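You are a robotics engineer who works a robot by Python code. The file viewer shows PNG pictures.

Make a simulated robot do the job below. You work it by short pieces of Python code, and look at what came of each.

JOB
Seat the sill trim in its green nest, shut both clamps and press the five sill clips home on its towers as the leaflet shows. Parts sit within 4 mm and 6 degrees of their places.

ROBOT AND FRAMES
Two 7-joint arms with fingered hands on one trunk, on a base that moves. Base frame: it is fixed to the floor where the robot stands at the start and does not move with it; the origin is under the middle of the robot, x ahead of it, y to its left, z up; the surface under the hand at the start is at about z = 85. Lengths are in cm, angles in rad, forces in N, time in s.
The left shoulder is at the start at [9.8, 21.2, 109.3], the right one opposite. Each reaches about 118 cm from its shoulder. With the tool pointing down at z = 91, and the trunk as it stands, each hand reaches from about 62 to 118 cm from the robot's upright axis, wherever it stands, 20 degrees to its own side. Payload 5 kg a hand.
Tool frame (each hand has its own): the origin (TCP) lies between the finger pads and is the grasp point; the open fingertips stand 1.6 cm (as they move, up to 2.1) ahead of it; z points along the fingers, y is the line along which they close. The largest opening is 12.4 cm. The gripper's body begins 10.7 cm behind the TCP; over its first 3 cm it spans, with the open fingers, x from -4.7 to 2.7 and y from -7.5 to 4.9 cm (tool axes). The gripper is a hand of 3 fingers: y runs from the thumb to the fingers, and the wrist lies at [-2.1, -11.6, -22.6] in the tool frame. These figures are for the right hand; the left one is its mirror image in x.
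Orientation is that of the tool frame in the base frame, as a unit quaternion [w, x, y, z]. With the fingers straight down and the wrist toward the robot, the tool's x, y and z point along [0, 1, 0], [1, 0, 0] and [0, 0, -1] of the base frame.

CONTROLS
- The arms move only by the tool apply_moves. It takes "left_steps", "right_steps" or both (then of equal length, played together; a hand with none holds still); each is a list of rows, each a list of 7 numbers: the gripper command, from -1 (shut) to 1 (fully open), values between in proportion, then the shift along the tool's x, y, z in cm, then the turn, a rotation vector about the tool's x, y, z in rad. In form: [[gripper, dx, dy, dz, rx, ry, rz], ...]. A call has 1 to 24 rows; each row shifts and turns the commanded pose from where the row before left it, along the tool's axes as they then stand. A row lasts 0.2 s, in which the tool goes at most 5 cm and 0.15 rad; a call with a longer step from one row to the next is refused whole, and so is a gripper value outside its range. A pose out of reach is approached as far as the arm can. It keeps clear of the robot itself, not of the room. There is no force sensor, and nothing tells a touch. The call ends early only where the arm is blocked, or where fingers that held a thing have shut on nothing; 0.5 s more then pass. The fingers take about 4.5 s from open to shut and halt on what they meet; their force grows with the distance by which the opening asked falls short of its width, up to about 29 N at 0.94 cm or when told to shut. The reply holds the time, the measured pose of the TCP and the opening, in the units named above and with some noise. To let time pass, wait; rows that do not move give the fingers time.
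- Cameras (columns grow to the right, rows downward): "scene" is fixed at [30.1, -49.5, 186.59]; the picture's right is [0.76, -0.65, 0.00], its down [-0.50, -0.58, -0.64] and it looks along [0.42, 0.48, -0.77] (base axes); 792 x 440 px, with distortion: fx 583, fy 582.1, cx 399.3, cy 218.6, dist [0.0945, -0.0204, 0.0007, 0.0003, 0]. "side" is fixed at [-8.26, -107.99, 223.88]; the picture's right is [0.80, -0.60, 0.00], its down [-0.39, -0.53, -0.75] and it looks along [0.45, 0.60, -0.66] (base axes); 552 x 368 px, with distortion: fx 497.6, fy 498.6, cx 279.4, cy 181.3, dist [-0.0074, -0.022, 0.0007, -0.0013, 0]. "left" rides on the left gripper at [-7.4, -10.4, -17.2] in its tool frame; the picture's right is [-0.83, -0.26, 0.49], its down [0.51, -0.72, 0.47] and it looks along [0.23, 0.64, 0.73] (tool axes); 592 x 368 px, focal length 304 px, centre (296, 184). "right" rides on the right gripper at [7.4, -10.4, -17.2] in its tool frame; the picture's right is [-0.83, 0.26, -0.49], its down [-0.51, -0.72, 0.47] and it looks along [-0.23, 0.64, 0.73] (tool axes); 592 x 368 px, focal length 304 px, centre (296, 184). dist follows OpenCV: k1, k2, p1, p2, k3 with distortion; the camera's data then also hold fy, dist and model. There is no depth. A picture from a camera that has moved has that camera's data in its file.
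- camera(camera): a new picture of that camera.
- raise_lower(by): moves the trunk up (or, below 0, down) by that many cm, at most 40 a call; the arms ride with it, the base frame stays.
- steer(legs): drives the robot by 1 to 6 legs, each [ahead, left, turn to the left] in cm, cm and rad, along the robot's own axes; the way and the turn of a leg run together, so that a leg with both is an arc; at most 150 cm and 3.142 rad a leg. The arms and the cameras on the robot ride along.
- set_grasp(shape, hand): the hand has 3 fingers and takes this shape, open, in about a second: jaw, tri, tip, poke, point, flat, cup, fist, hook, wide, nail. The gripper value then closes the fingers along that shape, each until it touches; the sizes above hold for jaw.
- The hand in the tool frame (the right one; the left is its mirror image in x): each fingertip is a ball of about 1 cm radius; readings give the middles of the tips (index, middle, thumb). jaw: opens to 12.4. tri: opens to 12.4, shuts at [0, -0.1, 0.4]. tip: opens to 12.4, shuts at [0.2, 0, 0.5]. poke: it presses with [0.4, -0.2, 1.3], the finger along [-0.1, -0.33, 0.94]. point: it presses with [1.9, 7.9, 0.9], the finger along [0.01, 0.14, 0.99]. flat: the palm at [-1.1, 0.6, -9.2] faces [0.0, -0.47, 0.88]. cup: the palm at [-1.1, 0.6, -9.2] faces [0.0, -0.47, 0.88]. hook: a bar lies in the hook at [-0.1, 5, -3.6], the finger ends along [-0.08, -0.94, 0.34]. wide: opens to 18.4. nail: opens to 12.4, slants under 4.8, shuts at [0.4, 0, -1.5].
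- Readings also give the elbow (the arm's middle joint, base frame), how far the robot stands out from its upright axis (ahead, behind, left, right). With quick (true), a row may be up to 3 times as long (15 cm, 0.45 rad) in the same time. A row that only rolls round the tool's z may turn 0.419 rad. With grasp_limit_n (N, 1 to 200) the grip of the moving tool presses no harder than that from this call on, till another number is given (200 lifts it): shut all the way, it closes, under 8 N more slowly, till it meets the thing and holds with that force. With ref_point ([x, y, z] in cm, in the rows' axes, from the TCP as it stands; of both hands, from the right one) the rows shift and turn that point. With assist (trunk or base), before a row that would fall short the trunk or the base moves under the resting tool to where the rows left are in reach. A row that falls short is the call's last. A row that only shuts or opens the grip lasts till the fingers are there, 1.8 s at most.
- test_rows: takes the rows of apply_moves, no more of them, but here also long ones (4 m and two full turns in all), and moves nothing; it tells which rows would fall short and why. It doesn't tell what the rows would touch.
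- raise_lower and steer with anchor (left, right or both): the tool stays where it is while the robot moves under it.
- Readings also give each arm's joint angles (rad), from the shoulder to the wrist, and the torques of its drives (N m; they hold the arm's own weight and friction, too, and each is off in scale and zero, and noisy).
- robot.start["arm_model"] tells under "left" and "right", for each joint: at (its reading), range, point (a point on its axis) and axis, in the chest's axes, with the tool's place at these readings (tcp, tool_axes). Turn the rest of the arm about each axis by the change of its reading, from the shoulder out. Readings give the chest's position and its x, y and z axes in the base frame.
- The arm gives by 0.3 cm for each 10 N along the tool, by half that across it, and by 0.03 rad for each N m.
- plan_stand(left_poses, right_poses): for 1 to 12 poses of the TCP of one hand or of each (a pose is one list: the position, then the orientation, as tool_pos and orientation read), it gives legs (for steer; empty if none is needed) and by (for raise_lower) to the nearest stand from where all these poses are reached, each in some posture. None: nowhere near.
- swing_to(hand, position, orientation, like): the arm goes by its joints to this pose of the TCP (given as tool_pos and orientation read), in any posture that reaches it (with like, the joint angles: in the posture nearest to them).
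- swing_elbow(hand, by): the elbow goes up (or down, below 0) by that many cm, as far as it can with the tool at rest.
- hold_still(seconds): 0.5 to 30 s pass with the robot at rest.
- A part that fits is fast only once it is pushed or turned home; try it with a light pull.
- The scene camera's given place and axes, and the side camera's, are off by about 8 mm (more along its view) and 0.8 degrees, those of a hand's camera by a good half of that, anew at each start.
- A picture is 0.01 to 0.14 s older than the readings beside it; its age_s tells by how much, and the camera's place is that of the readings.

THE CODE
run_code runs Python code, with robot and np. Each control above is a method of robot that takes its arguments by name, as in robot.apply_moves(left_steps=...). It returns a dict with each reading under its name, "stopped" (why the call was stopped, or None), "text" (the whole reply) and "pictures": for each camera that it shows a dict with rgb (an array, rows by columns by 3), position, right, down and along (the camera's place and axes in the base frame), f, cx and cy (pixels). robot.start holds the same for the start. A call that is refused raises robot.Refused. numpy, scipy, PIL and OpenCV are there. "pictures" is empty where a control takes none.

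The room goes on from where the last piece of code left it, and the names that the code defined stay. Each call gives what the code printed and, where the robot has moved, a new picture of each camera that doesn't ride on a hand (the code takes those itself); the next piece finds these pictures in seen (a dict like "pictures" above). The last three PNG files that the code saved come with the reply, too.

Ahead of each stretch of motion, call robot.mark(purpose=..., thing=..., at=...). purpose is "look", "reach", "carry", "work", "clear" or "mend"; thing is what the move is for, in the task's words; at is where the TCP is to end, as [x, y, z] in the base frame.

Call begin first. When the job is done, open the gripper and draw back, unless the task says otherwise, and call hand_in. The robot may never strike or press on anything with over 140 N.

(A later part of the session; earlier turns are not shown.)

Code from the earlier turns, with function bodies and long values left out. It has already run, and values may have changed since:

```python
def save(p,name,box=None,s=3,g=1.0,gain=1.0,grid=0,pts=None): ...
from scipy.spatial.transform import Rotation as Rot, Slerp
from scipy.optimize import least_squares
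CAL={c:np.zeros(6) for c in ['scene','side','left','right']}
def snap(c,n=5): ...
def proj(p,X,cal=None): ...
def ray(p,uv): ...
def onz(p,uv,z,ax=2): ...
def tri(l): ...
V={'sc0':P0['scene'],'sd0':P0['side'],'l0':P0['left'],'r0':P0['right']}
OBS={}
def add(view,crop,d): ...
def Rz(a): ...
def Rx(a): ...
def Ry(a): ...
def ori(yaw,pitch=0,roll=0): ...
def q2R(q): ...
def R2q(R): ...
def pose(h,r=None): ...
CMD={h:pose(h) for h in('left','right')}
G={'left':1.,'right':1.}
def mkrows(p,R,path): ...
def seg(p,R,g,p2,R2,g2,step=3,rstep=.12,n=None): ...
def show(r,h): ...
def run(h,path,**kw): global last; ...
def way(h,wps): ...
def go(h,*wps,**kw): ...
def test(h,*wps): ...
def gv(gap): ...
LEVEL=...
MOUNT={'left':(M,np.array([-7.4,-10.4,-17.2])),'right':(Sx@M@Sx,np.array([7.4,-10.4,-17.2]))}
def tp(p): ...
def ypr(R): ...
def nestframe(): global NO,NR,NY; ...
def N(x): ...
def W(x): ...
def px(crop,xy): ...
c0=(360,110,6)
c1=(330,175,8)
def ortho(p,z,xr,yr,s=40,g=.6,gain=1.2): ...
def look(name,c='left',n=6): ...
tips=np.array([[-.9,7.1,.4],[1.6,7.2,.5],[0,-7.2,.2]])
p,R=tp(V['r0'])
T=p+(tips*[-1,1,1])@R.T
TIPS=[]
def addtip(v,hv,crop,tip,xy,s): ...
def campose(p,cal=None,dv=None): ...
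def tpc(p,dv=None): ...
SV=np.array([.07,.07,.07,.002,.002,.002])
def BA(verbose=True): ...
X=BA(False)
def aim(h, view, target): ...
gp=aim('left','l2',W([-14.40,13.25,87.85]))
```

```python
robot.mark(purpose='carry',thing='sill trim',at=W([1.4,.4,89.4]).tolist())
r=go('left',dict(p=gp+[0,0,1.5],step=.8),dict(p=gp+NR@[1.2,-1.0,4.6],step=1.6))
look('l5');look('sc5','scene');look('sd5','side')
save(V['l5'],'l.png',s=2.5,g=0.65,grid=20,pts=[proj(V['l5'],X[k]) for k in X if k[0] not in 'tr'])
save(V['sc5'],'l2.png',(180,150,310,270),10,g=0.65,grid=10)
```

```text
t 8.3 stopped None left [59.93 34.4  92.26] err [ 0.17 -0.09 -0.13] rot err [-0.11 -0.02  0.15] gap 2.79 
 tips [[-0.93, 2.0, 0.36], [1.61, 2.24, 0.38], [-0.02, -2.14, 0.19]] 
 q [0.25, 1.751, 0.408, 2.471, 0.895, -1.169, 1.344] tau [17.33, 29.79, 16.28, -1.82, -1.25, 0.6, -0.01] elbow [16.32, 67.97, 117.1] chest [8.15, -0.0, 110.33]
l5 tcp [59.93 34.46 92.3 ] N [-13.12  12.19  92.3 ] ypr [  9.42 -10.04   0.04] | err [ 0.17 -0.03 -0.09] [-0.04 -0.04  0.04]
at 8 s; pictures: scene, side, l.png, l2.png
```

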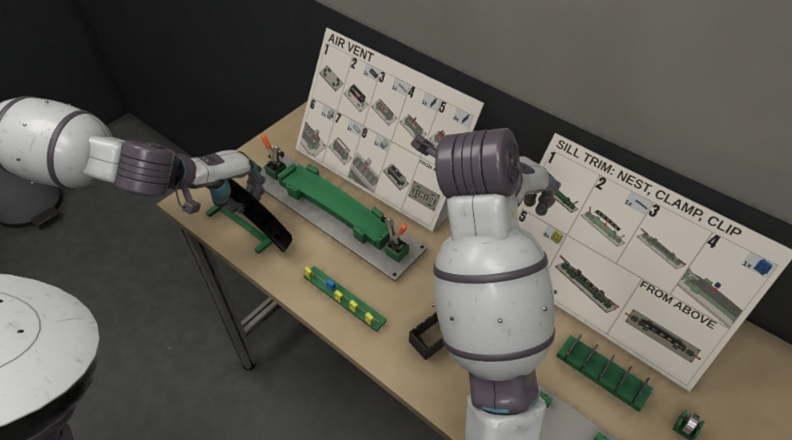

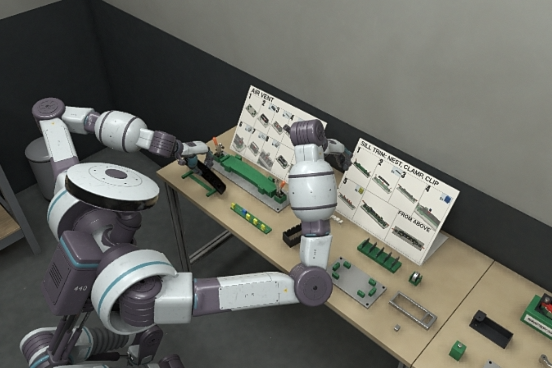

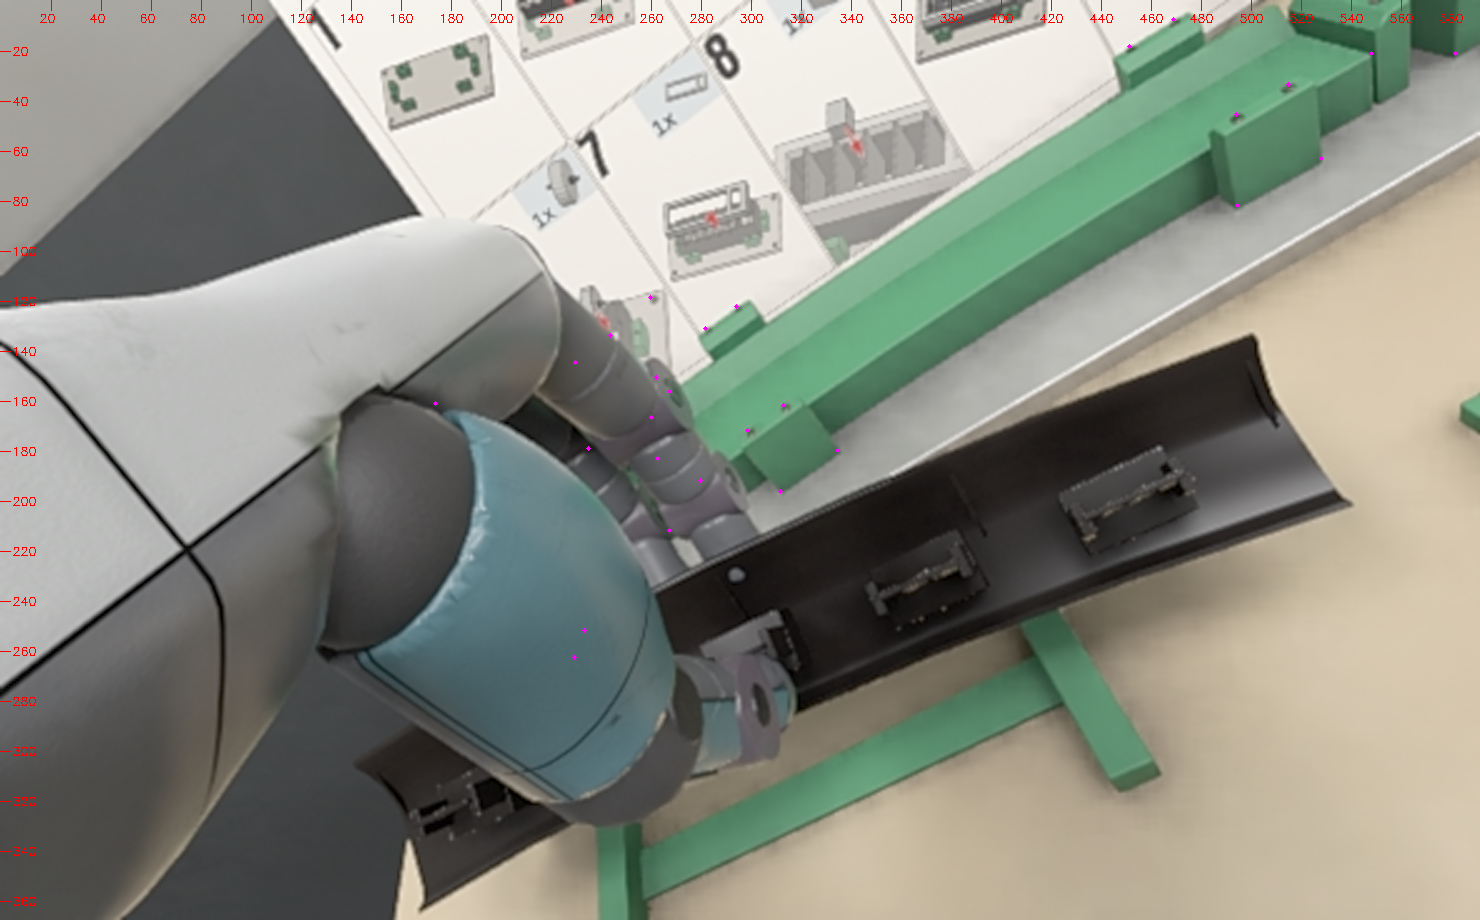

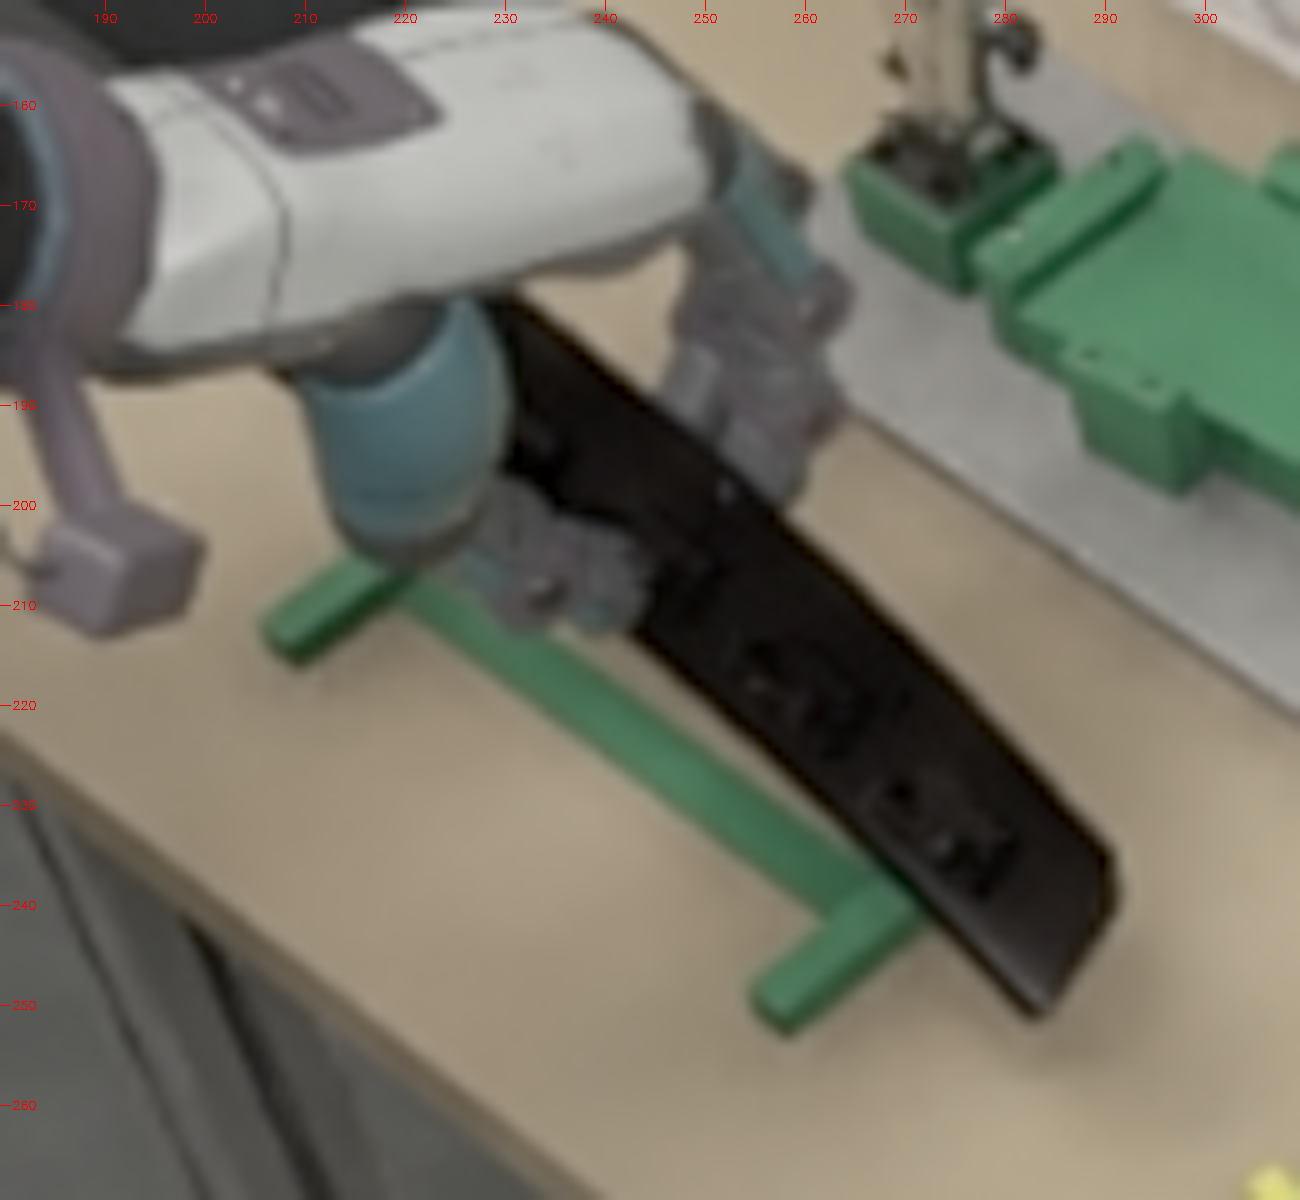

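```python
save(V['l5'],'l.png',(410,120,560,230),10,g=0.55,gain=1.3,grid=10)
save(V['l5'],'l2.png',(130,200,340,368),7,g=0.55,gain=1.3,grid=10)
save(V['l3'],'l3.png',(400,110,550,220),10,g=0.5,gain=1.6,grid=10)
```

```text
at 8 s; pictures: l.png, l2.png, l3.png
```

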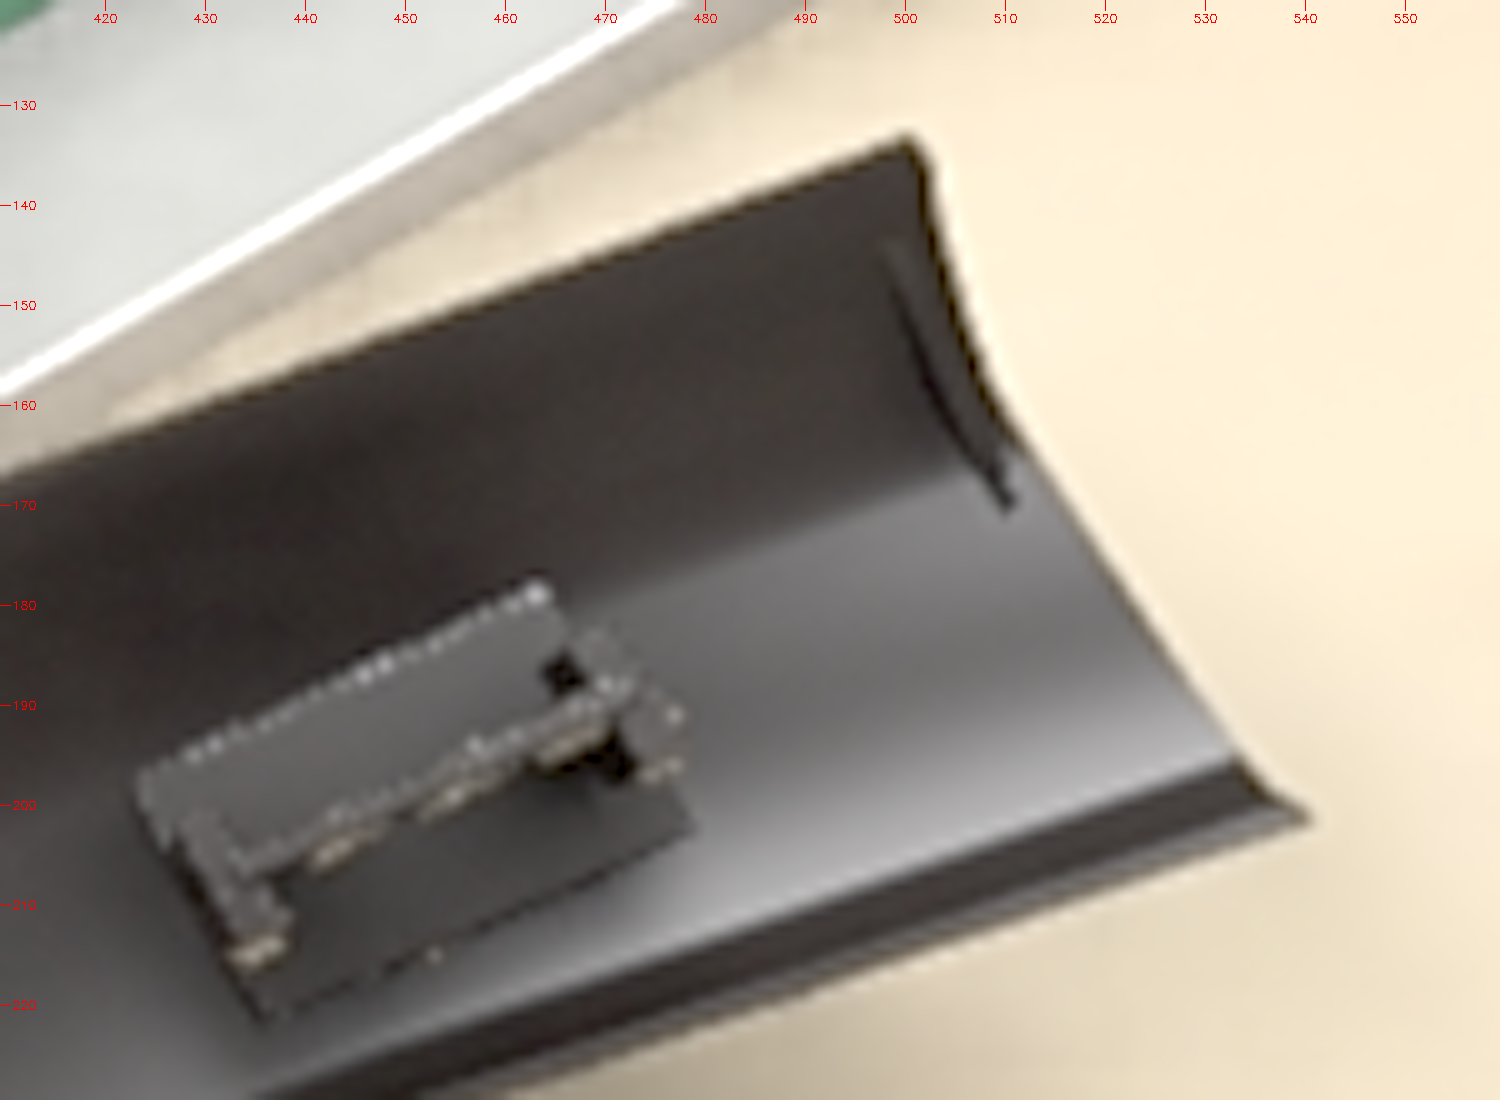

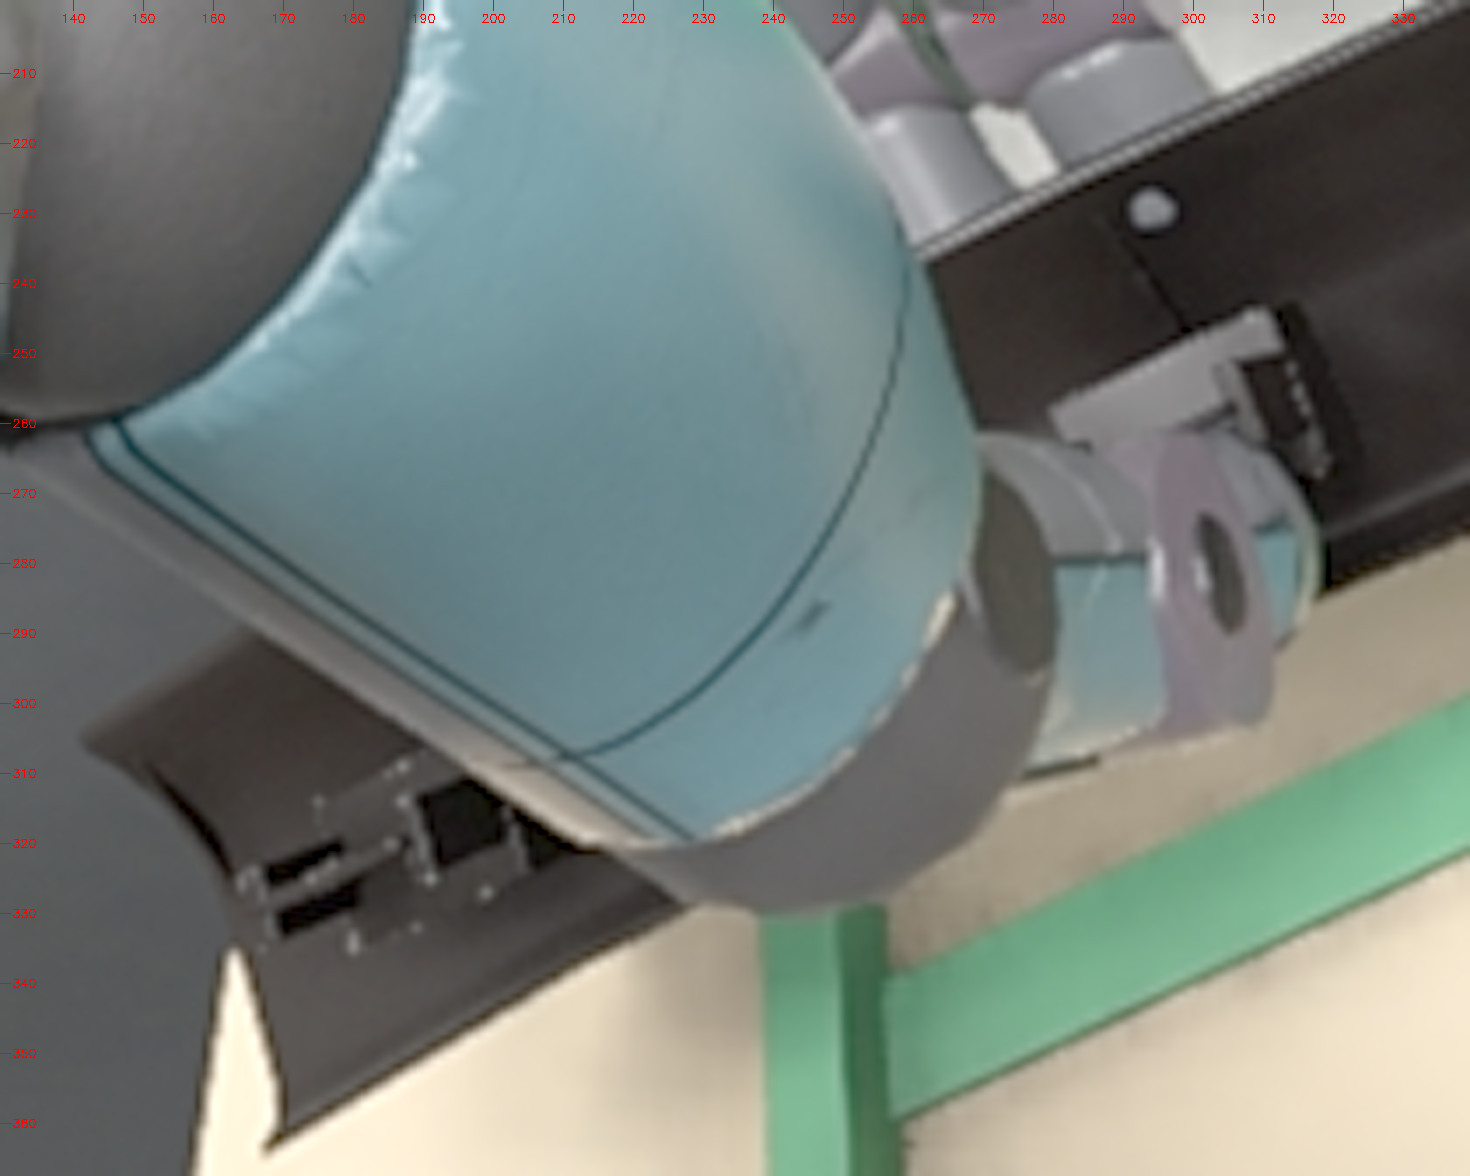

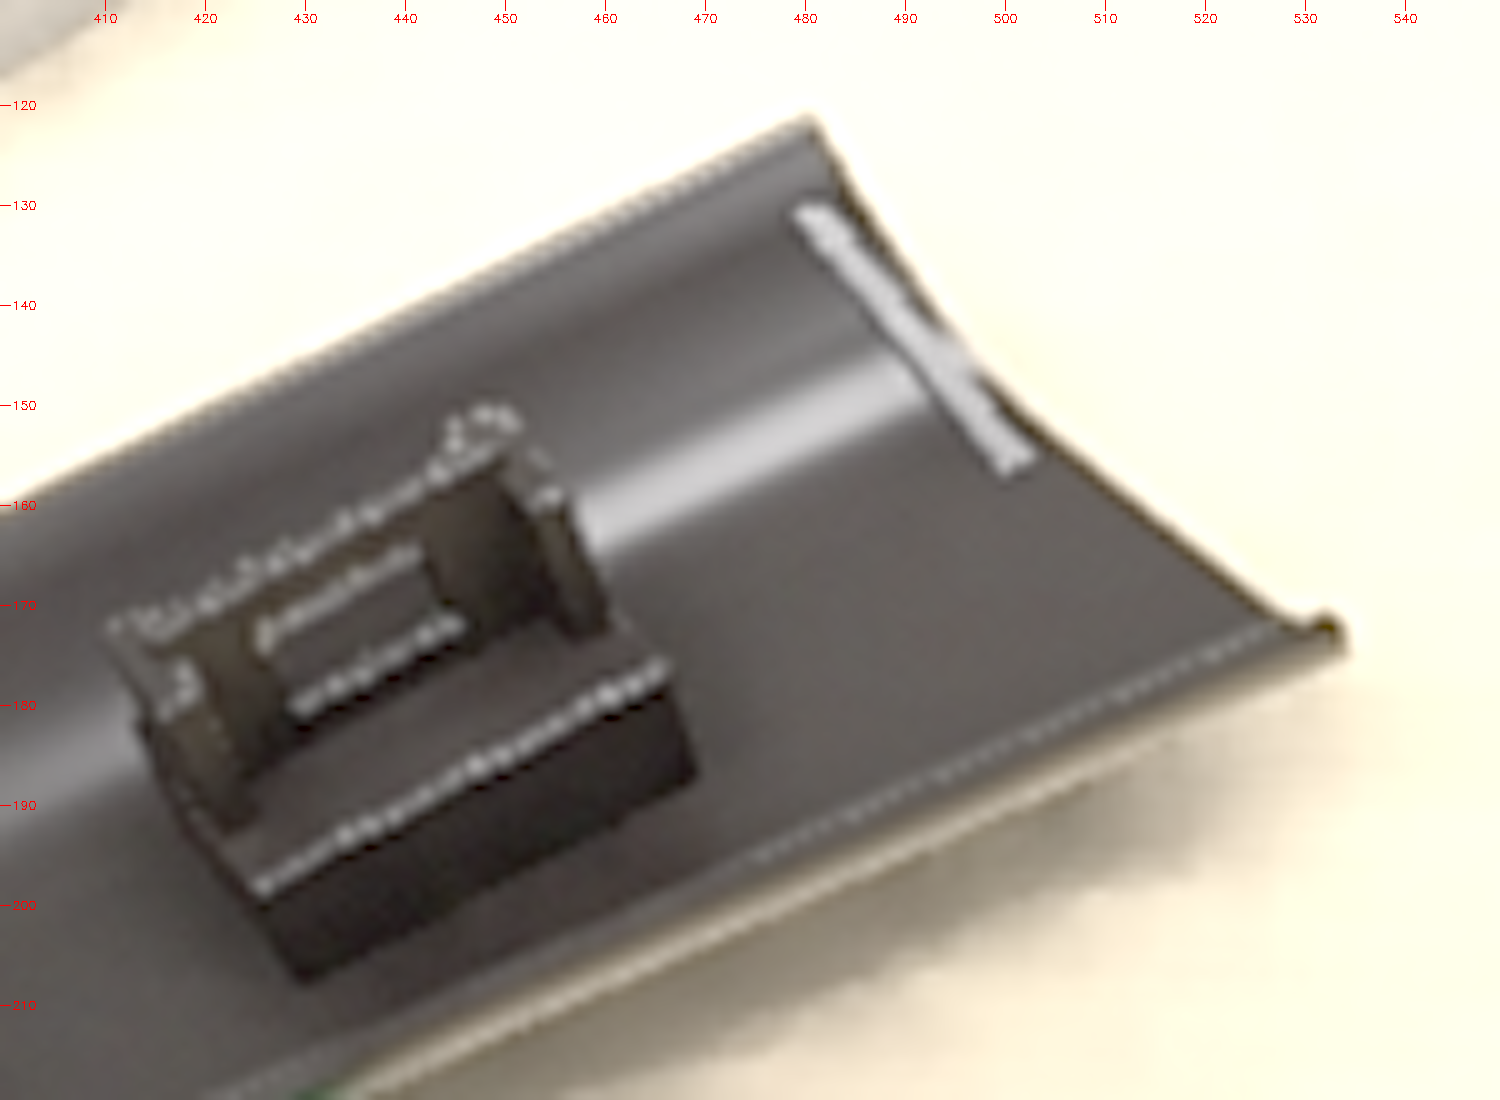

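```python
add('l3',(400,110,10),dict(tRF=(812,113),tRN=(1350,640),t5nl=(260,886),t5nr=(665,668)))
add('l3',(0,0,2.5),dict(tLF=(369,774),g1a=(704,319),g1c=(741,290),g1b=(801,345),g1d=(740,390),g2d=(1226,67),lf1=(615,211),lf3=(573,253),nLF=(628,296)))
add('l2',(420,0,6),dict(t5nr=(328,1253)));add('l1',c1,dict(t5nl=(1011,516),t5nr=(1222,406)));add('l0',c0,dict(t5nl=(1165,332),t5nr=(1278,249)))
add('l5',(0,0,2.5),dict(g1a=(751,432),g1c=(786,407),g1b=(838,451),g1d=(782,490),g2d=(1237,205),g2b=(1320,159),g2a=(1236,118),g2c=(1288,88),lf1=(653,299),nRN=(1372,56),bRl=(1453,56)))
X=BA(False); nestframe()
TM={k:N(X[k]) for k in X if k[0]=='t'}; print(TM)
def fitpose(obs,x0):
    c=np.array([-14.4,12.94,87.5])
    def T(x,P): return Rot.from_rotvec(x[3:]).apply(np.array(P)-c)+c+x[:3]
    def f(x): return np.concatenate([proj(V[v],W(T(x,TM[k])))-px(cr,xy) for v,cr,d in obs for k,xy in d.items()])
    s=least_squares(f,x0,loss='soft_l1'); print('res',s.fun,'\n t',s.x[:3],'ypr',Rot.from_rotvec(s.x[3:]).as_euler('ZYX',degrees=True))
    return s.x,(lambda P:T(s.x,P))
x5,T5=fitpose([('l5',(410,120,10),dict(tRF=(915,133),tRN=(1312,818),t5nl=(275,1015),t5nr=(692,822))),('l5',(130,200,7),dict(tLF=(80,740),tLN=(265,1152))),('sc5',(180,150,10),dict(tRF=(1116,852),tRN=(1035,1022)))],[1,-1,4,0,-.6,0])
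for k in TM: print(k,T5(TM[k]))
a,R=tpc(V['l5']); print('tcp',N(a))
Rt=Rot.from_rotvec(x5[3:]);c=np.array([-14.4,12.94,87.5])
for tip in V['l5']['rd']['left_fingertips']: print(N(a+R@tip), 'in trim',Rt.inv().apply(N(a+R@tip)-c-x5[:3])+c)
```

```text
cost 102.71263264466597
scene [-0.01  0.29  0.66] [0.09 0.09 0.05] sd [0.36 0.31 0.27] [0.16 0.17 0.11]
side [ 0.29  0.08 -0.43] [-0.38  0.09  0.21] sd [0.53 0.52 0.56] [0.15 0.15 0.17]
left [ 0.01 -0.06  0.5 ] [0.12 0.01 0.11] sd [0.08 0.09 0.14] [0.17 0.14 0.11]
right [ 0.12  0.18 -0.67] [-0.04  0.29 -0.26] sd [0.23 0.2  0.25] [0.22 0.24 0.25]
l0 [-0.01  0.   -0.03] [0.09 0.06 0.11]
r0 [ 0.02 -0.01  0.02] [-0.05 -0.02  0.01]
l1 [ 0.14 -0.   -0.01] [ 0.03 -0.04 -0.1 ]
l2 [-0.03 -0.01 -0.16] [-0.1  -0.06  0.07]
l3 [-0.05  0.01  0.07] [-0.02  0.03 -0.09]
l5 [-0.03  0.02  0.07] [ 0.03 -0.   -0.03]
bLn [70.49 40.95 86.33] [0.1  0.1  0.13] {'sc0': 1.0, 'l0': 0.8, 'l1': 0.2}
g2b [74.14 13.06 86.31] [0.11 0.1  0.13] {'sc0': 0.2, 'l0': 1.3, 'l1': 0.4, 'l2': 0.5, 'l5': 0.4}
l1 l1 [-1.31 -1.45]; l1 l1 [-0.19  0.41]; l2 l2 [-0.14 -0.7 ]; l2 l2 [-0.58  1.23]; sc2 l2 [0.35 0.1 ]; sc2 l2 [0.35 0.06]; sc2 l2 [-0.8   1.14]; sc0 r0 [-0.64  0.15]; sc0 r0 [0.37 0.03]; sc0 l0 [ 0.06 -0.05]; sc0 l0 [-0.36  0.4 ]; nest [74.95 24.62  0.  ] 9.457471168079246
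{'tLF': array([-12.75,  26.92,  87.96]), 'tLN': array([-17.78,  26.83,  87.01]), 'tRF': array([-13.1 ,  -0.91,  87.98]), 'tRN': array([-17.09,  -0.99,  86.67]), 't3nr': array([-15.51,  11.88,  87.55]), 't5nl': array([-15.94,   4.25,  87.69]), 't5nr': array([-15.91,   1.83,  87.66])}
res [ 1.15  0.4  -0.55 -1.22 -0.56  0.13  0.28  0.36  0.33 -0.89 -0.13  0.95 -0.25 -0.6   0.18 -0.3 ] 
 t [ 0.85 -1.09  4.3 ] ypr [ -4.51 -32.92   0.71]
tLF [-11.41  25.7   93.23]
tLN [-15.11  25.91  89.7 ]
tRF [-13.72  -2.03  92.77]
tRN [-16.35  -1.9   89.5 ]
t3nr [-14.58  10.87  91.23]
t5nl [-15.56   3.29  91.03]
t5nr [-15.7    0.87  91.  ]
tcp [-13.23  12.2   92.37]
[-11.2   11.27  92.37] in trim [-12.09  12.54  86.68]
[-10.96  13.81  92.39] in trim [-12.04  15.09  86.65]
[-15.31  12.19  91.81] in trim [-15.89  13.15  88.47]
at 8 s; pictures: none, as the robot has not moved
```

```python
def H(R,t): M=np.eye(4);M[:3,:3]=R;M[:3,3]=t;return M
def Habout(R,c): return H(R,np.array(c)-R@np.array(c))
HN=H(NR,NO)
def Htrim(x): c=np.array([-14.4,12.94,87.5]); return HN@H(np.eye(3),x[:3])@Habout(Rot.from_rotvec(x[3:]).as_matrix(),c)
a,R=tpc(V['l5']); Hin=np.linalg.inv(Htrim(x5))@H(R,a)
axp=np.array([-.69,27.8,0]);axp/=np.linalg.norm(axp)
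def seatpose(th,dz=0,dx=.12):
    M=HN@H(np.eye(3),[15.9+dx,-12.96,1.7+dz])@Habout(Rot.from_rotvec(-np.radians(th)*axp).as_matrix(),[-17.13,12.9,86.4])@Hin
    return M[:3,3],M[:3,:3]
ps,Rs=seatpose(23); print(N(ps),ypr(Rs))
def bez(h,ctrl,R2=None,g=None,step=2.5,ease=True):
    p,R=CMD[h]; C=[p]+[np.array(c,float) for c in ctrl]; R2=R if R2 is None else R2; g=G[h] if g is None else g
    def B(t):
        q=np.array(C)
        while len(q)>1: q=q[:-1]*(1-t)+q[1:]*t
        return q[0]
    pts=np.array([B(t) for t in np.linspace(0,1,200)]); L=np.r_[0,np.cumsum(np.linalg.norm(np.diff(pts,axis=0),axis=1))]
    rv=Rot.from_matrix(R.T@R2).as_rotvec(); n=max(2,int(np.ceil(max(L[-1]/step,np.linalg.norm(rv)/.11))))
    u=np.arange(1,n+1)/n
    if ease: u=.5*u+.5*(.5-.5*np.cos(np.pi*u))
    return [(np.array([np.interp(s*L[-1],L,pts[:,k]) for k in range(3)]),R@Rot.from_rotvec(rv*s).as_matrix(),g) for s in u]
n=N(ps); z=n[2]+2.4
path=bez('left',[W([-11,n[1]+1,z]),W([-8,n[1]-.6,z+.3]),W([n[0]-.1,n[1],z])],Rs,step=2.0)
print([N(p[0]) for p in path])
r=run('left',path)
look('l6');look('sc6','scene')
save(V['l6'],'l.png',s=2.7,g=0.65,grid=20,pts=[proj(V['l6'],X[k]) for k in X if k[0] not in 'tr'])
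save(V['sc6'],'l2.png',(260,130,410,260),10,g=0.65,grid=10)
```

```text
[ 1.36  0.34 90.69] [13.66 -0.14  0.74]
[array([-13.1 ,  11.05,  92.47]), array([-12.7 ,   9.47,  92.58]), array([-12.12,   7.56,  92.71]), array([-11.26,   5.43,  92.86]), array([-9.99,  3.32, 93.01]), array([-8.12,  1.62, 93.14]), array([-5.85,  0.66, 93.2 ]), array([-3.59,  0.3 , 93.2 ]), array([-1.59,  0.23, 93.17]), array([ 0.05,  0.28, 93.13]), array([ 1.26,  0.34, 93.09])]
t 11.2 stopped None left [76.36 25.24 92.97] err [ 0.23  0.08 -0.12] rot err [ 0.18 -0.34 -0.27] gap 2.45 
 tips [[-0.82, 1.97, 0.47], [1.47, 2.16, 0.34], [0.02, -2.13, 0.37]] 
 q [-0.127, 2.36, 0.66, 2.018, 1.253, -0.962, 1.492] tau [33.38, 15.78, 16.32, -6.23, -0.97, 0.26, 0.08] elbow [36.09, 53.35, 133.12] chest [8.15, 0.02, 110.34]
l6 tcp [76.22 25.15 92.96] N [ 1.33  0.32 92.96] ypr [13.4  -0.53  0.85] | err [ 0.08 -0.01 -0.13] [-0.27 -0.39  0.11]
at 11 s; pictures: scene, side, l.png, l2.png
```

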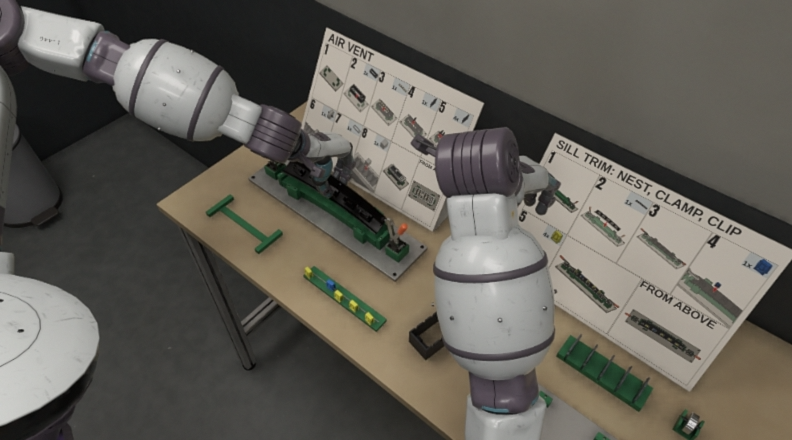

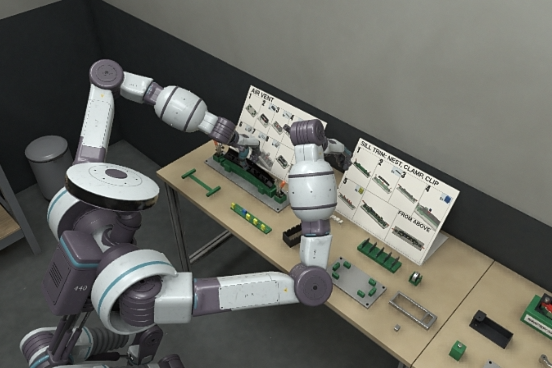

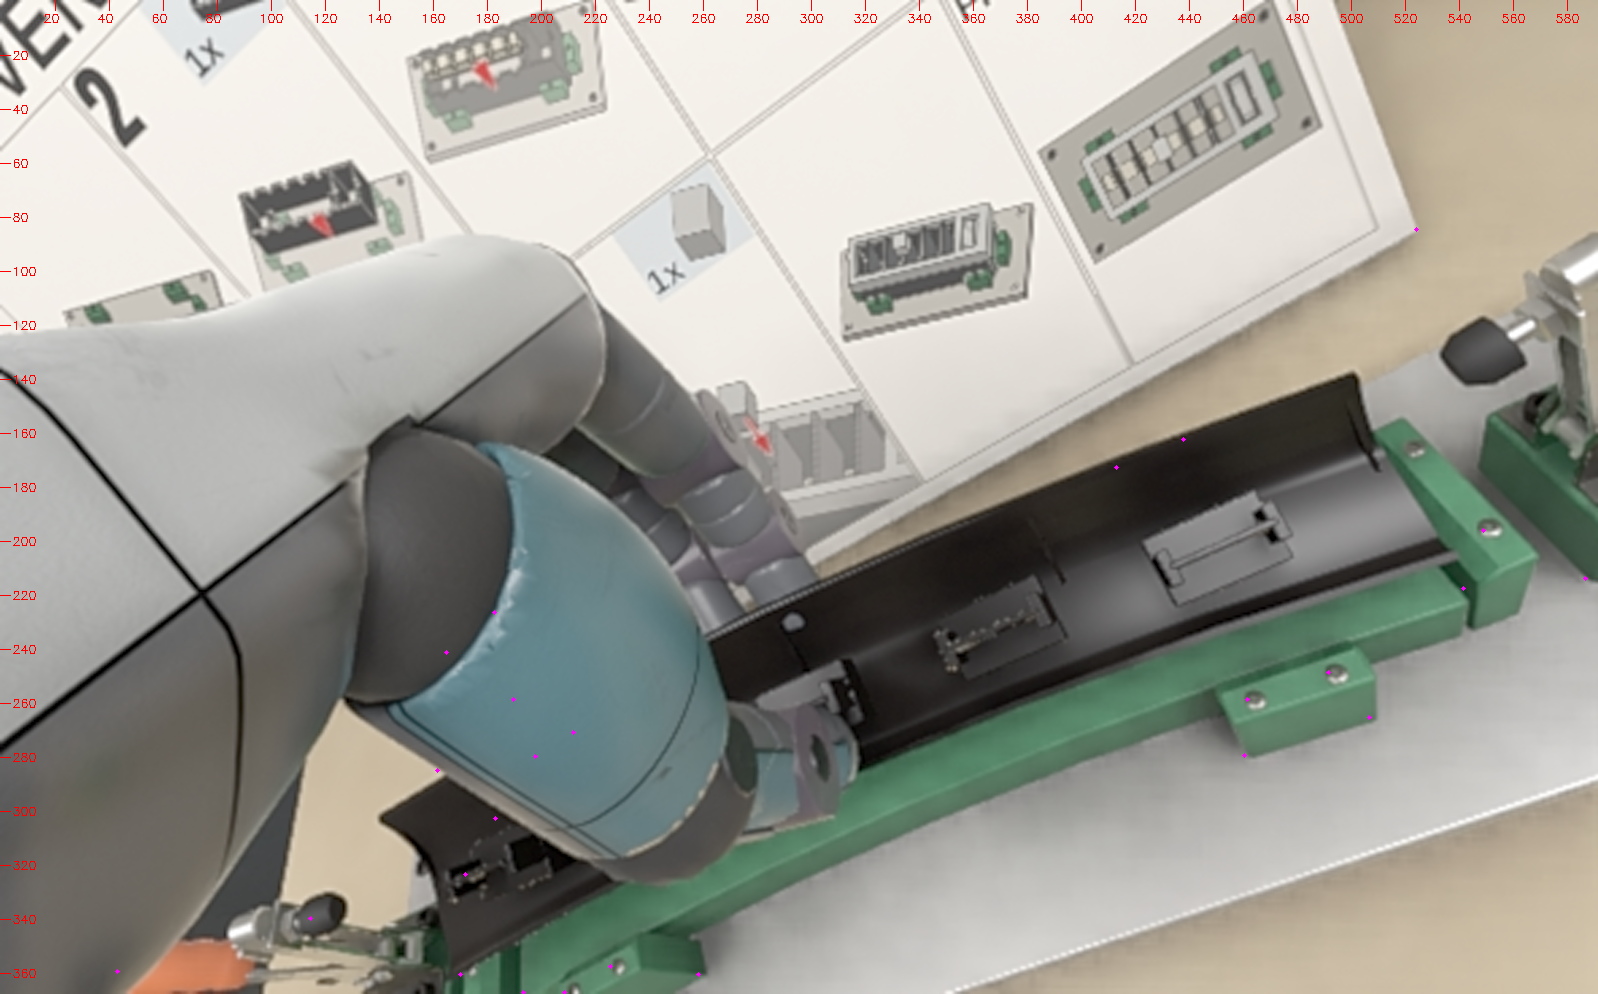

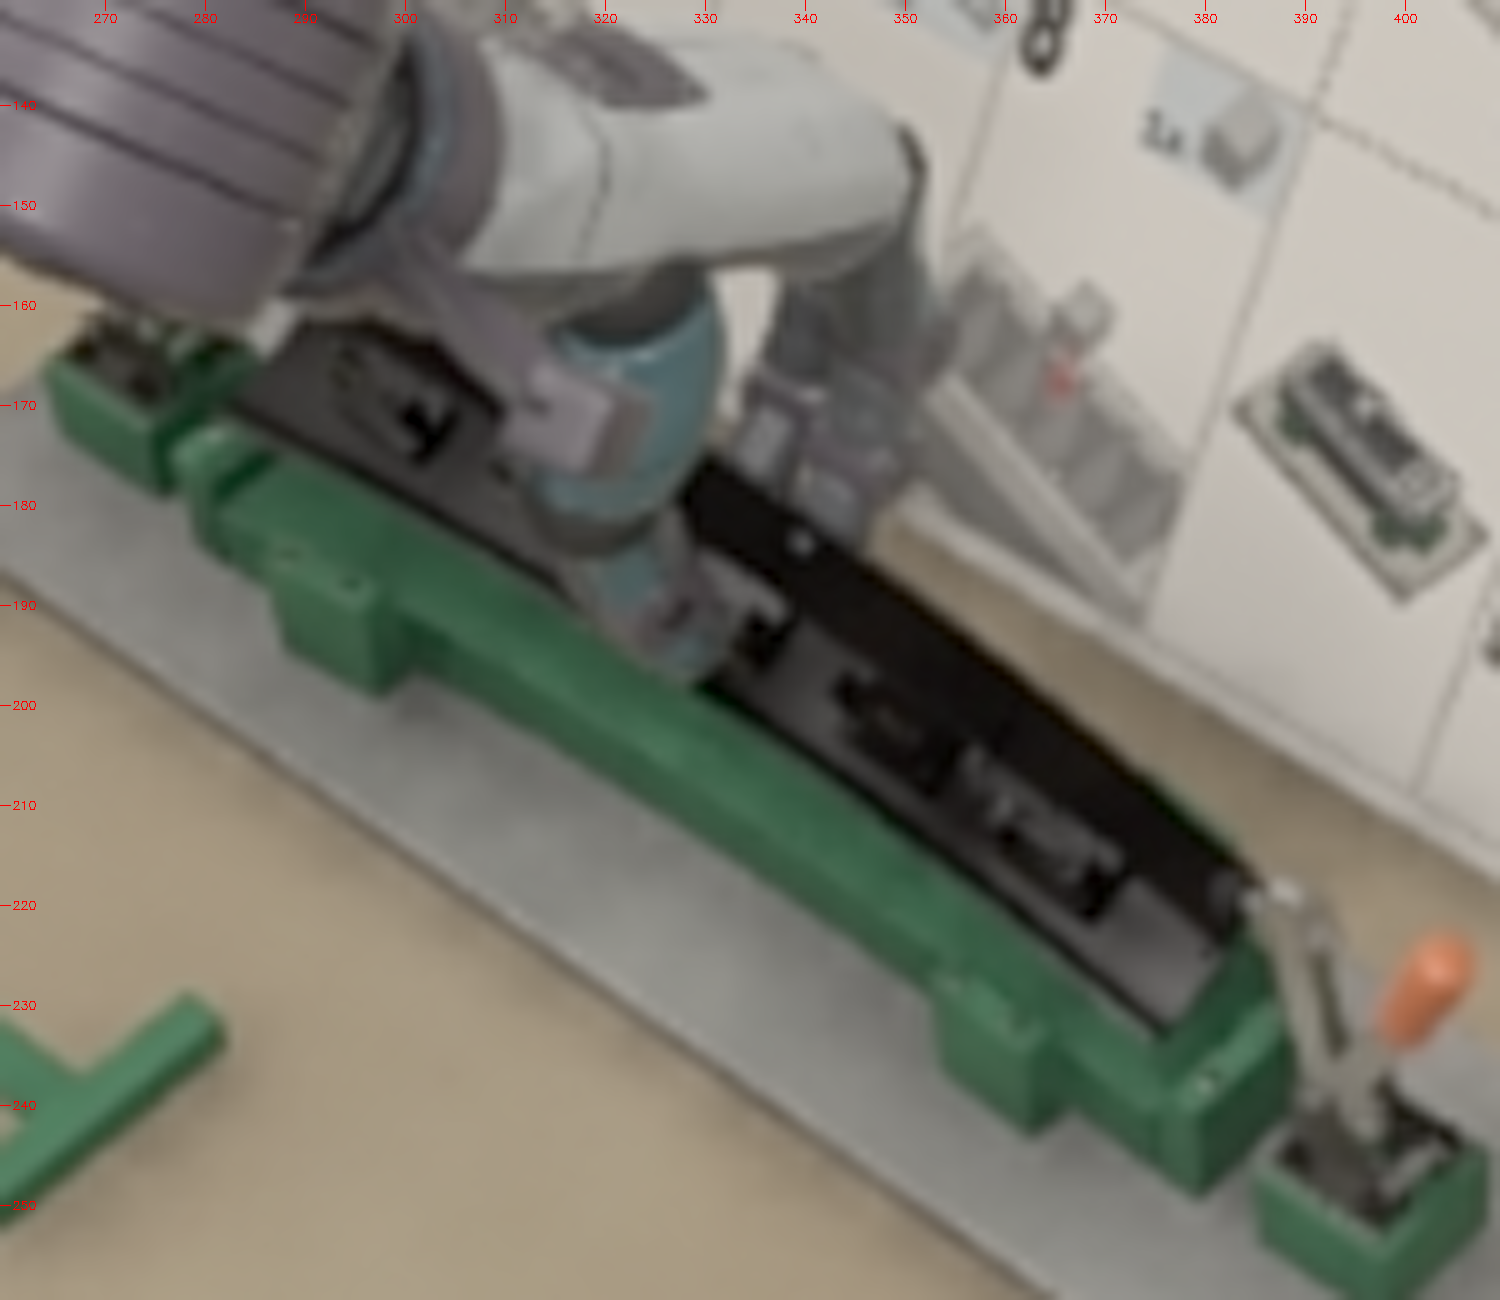

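```python
cf=(0,0,2.7)
add('l6',cf,dict(g2a=(1256,699),g2c=(1337,674),e3=(1490,528),e4=(1415,448),g1c=(618,967),g1b=(706,974),g2d=(1252,757),g2b=(1377,719),lfR=(1417,233),padL=(322,914),nRN=(1466,597)))
X=BA(False); nestframe(); HN=H(NR,NO)
TM0=dict(TM)
x6,T6=fitpose([('l6',cf,dict(tRF=(1357,372),tRN=(1457,553),t5nl=(1179,605),t5nr=(1292,555),tLF=(378,819),tLN=(452,975))),('sc6',(260,130,10),dict(tRN=(1162,1040),tLN=(220,408)))],[15,-12,4,0,-.5,0])
for k in TM: print(k,T6(TM[k]))
for k in ['nLN','nRN','nLF','g1a','g1c','g2a','g2c','g3a','g3c','g4a','g4c','e1','e2','e3','e4','g1d','g1b','g2d','g2b']: print(k,N(X[k]))
a,R=tpc(V['l6']); print('tcp',N(a),ypr(R))
Hin=np.linalg.inv(Htrim(x6))@H(R,a)
for tip in V['l6']['rd']['left_fingertips']: print(Hin@np.r_[tip,1])
for th in(23,27): ps,Rs=seatpose(th); print(N(ps),ypr(Rs))
```

```text
cost 116.72132769132665
scene [-0.09  0.12  0.56] [-0.01  0.13  0.11] sd [0.34 0.3  0.26] [0.15 0.17 0.1 ]
side [ 0.27 -0.   -0.53] [-0.42  0.1   0.28] sd [0.52 0.52 0.56] [0.15 0.15 0.17]
left [-0.03 -0.08  0.46] [0.07 0.1  0.17] sd [0.07 0.08 0.14] [0.15 0.12 0.1 ]
right [ 0.15  0.2  -0.71] [-0.04  0.29 -0.26] sd [0.22 0.2  0.25] [0.21 0.24 0.25]
l0 [ 0.02  0.01 -0.03] [0.1  0.07 0.11]
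r0 [ 0.01 -0.03  0.02] [-0.05 -0.02  0.  ]
l1 [ 0.15 -0.02 -0.03] [ 0.05 -0.04 -0.1 ]
l2 [-0.04 -0.03 -0.19] [-0.11 -0.05  0.05]
l3 [-0.07 -0.01  0.04] [-0.03  0.05 -0.1 ]
l5 [-0.03 -0.    0.04] [ 0.03  0.01 -0.02]
l6 [-0.01  0.1   0.11] [-0.01 -0.05  0.  ]
bLn [70.48 40.93 86.28] [0.1  0.09 0.12] {'sc0': 1.0, 'l0': 0.7, 'l1': 0.2}
g2b [74.09 13.01 86.27] [0.09 0.09 0.12] {'sc0': 0.3, 'l0': 1.3, 'l1': 0.3, 'l2': 0.4, 'l5': 0.6, 'l6': 0.2}
nRN [75.76 10.55 88.1 ] [0.1  0.1  0.12] {'l1': 0.3, 'l0': 0.2, 'l5': 1.0, 'l6': 0.5}
l1 l1 [-1.24 -1.48]; l1 l1 [-0.07  0.37]; l2 l2 [-0.04 -0.75]; l2 l2 [-0.44  1.18]; sc2 l2 [0.37 0.12]; sc2 l2 [0.37 0.08]; sc2 l2 [-0.72  1.19]; sc0 r0 [-0.7   0.09]; sc0 r0 [ 0.31 -0.04]; sc0 l0 [ 0.01 -0.15]; sc0 l0 [-0.32  0.4 ]; nest [74.95 24.61  0.  ] 9.411668150906026
res [ 1.01 -0.07 -1.02 -0.51 -0.32  0.06  0.27  0.37  0.29 -0.86 -0.17  0.7  -0.5  -0.35 -0.22  0.65] 
 t [ 15.4  -12.82   5.03] ypr [ -1.44 -25.56   1.38]
tLF [ 2.49 14.05 93.96]
tLN [-1.63 14.09 90.93]
tRF [  1.75 -13.76  93.22]
tRN [ -1.28 -13.74  90.32]
t3nr [-0.04 -0.91 92.07]
t5nl [-0.6  -8.53 91.85]
t5nr [ -0.6  -10.96  91.78]
nLN [-2.07 14.   88.08]
nRN [ -1.5 -14.   88.1]
nLF [ 3.32 14.03 89.2 ]
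g1a [-2.83 10.81 89.49]
g1c [-2.65  9.12 89.5 ]
g2a [-2.28 -9.02 89.48]
g2c [ -2.41 -10.68  89.49]
g3a [ 3.98 -9.16 90.42]
g3c [  3.82 -10.86  90.42]
g4a [ 4.09 11.   90.42]
g4c [ 4.23  9.31 90.42]
e1 [-1.21 14.96 89.5 ]
e2 [ 1.77 14.96 89.5 ]
e3 [ -0.82 -14.81  89.49]
e4 [  1.56 -14.82  89.49]
g1d [-3.17 11.35 86.25]
g1b [-2.85  8.48 86.26]
g2d [-2.56 -8.42 86.24]
g2b [ -2.75 -11.3   86.27]
tcp [ 1.35  0.44 93.07] [13.4  -0.57  0.83]
[-12.21  12.62  86.55   1.  ]
[-12.17  14.92  86.65   1.  ]
[-15.94  13.11  88.39   1.  ]
[ 1.34  0.29 90.7 ] [14.39  2.05  0.36]
[ 1.16  0.29 90.86] [14.39 -1.94  0.11]
at 11 s; pictures: none, as the robot has not moved
```

```python
ps,Rs=seatpose(24,dz=-.08,dx=.1)
def aimR(h,view,Rt): return Rt@tpc(V[view])[1].T@CMD[h][1]
pt=aim('left','l6',ps);Rt=aimR('left','l6',Rs)
r=go('left',dict(p=pt+[0,0,1.4],R=Rt,n=1),dict(p=pt,n=3))
look('l7');look('sc7','scene')
save(V['l7'],'l.png',s=2.7,g=0.65,grid=20)
save(V['sc7'],'l2.png',(260,130,410,260),10,g=0.65,grid=10)
```

```text
t 12.3 stopped None left [76.28 25.02 90.92] err [0.19 0.01 0.24] rot err [ 0.07 -0.12  0.06] gap 2.63 
 tips [[-0.82, 1.97, 0.47], [1.66, 2.16, 0.35], [-0.08, -2.12, 0.2]] 
 q [-0.162, 2.365, 0.654, 2.007, 1.257, -0.951, 1.518] tau [30.09, 15.24, 14.2, -6.01, -0.51, 0.47, -0.03] elbow [36.99, 53.16, 132.39] chest [8.14, 0.01, 110.35]
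l7 tcp [76.24 25.06 90.85] N [ 1.35  0.24 90.85] ypr [14.75  1.24  0.25] | err [0.15 0.05 0.17] [ 0.11 -0.25  0.03]
at 12 s; pictures: scene, side, l.png, l2.png
```

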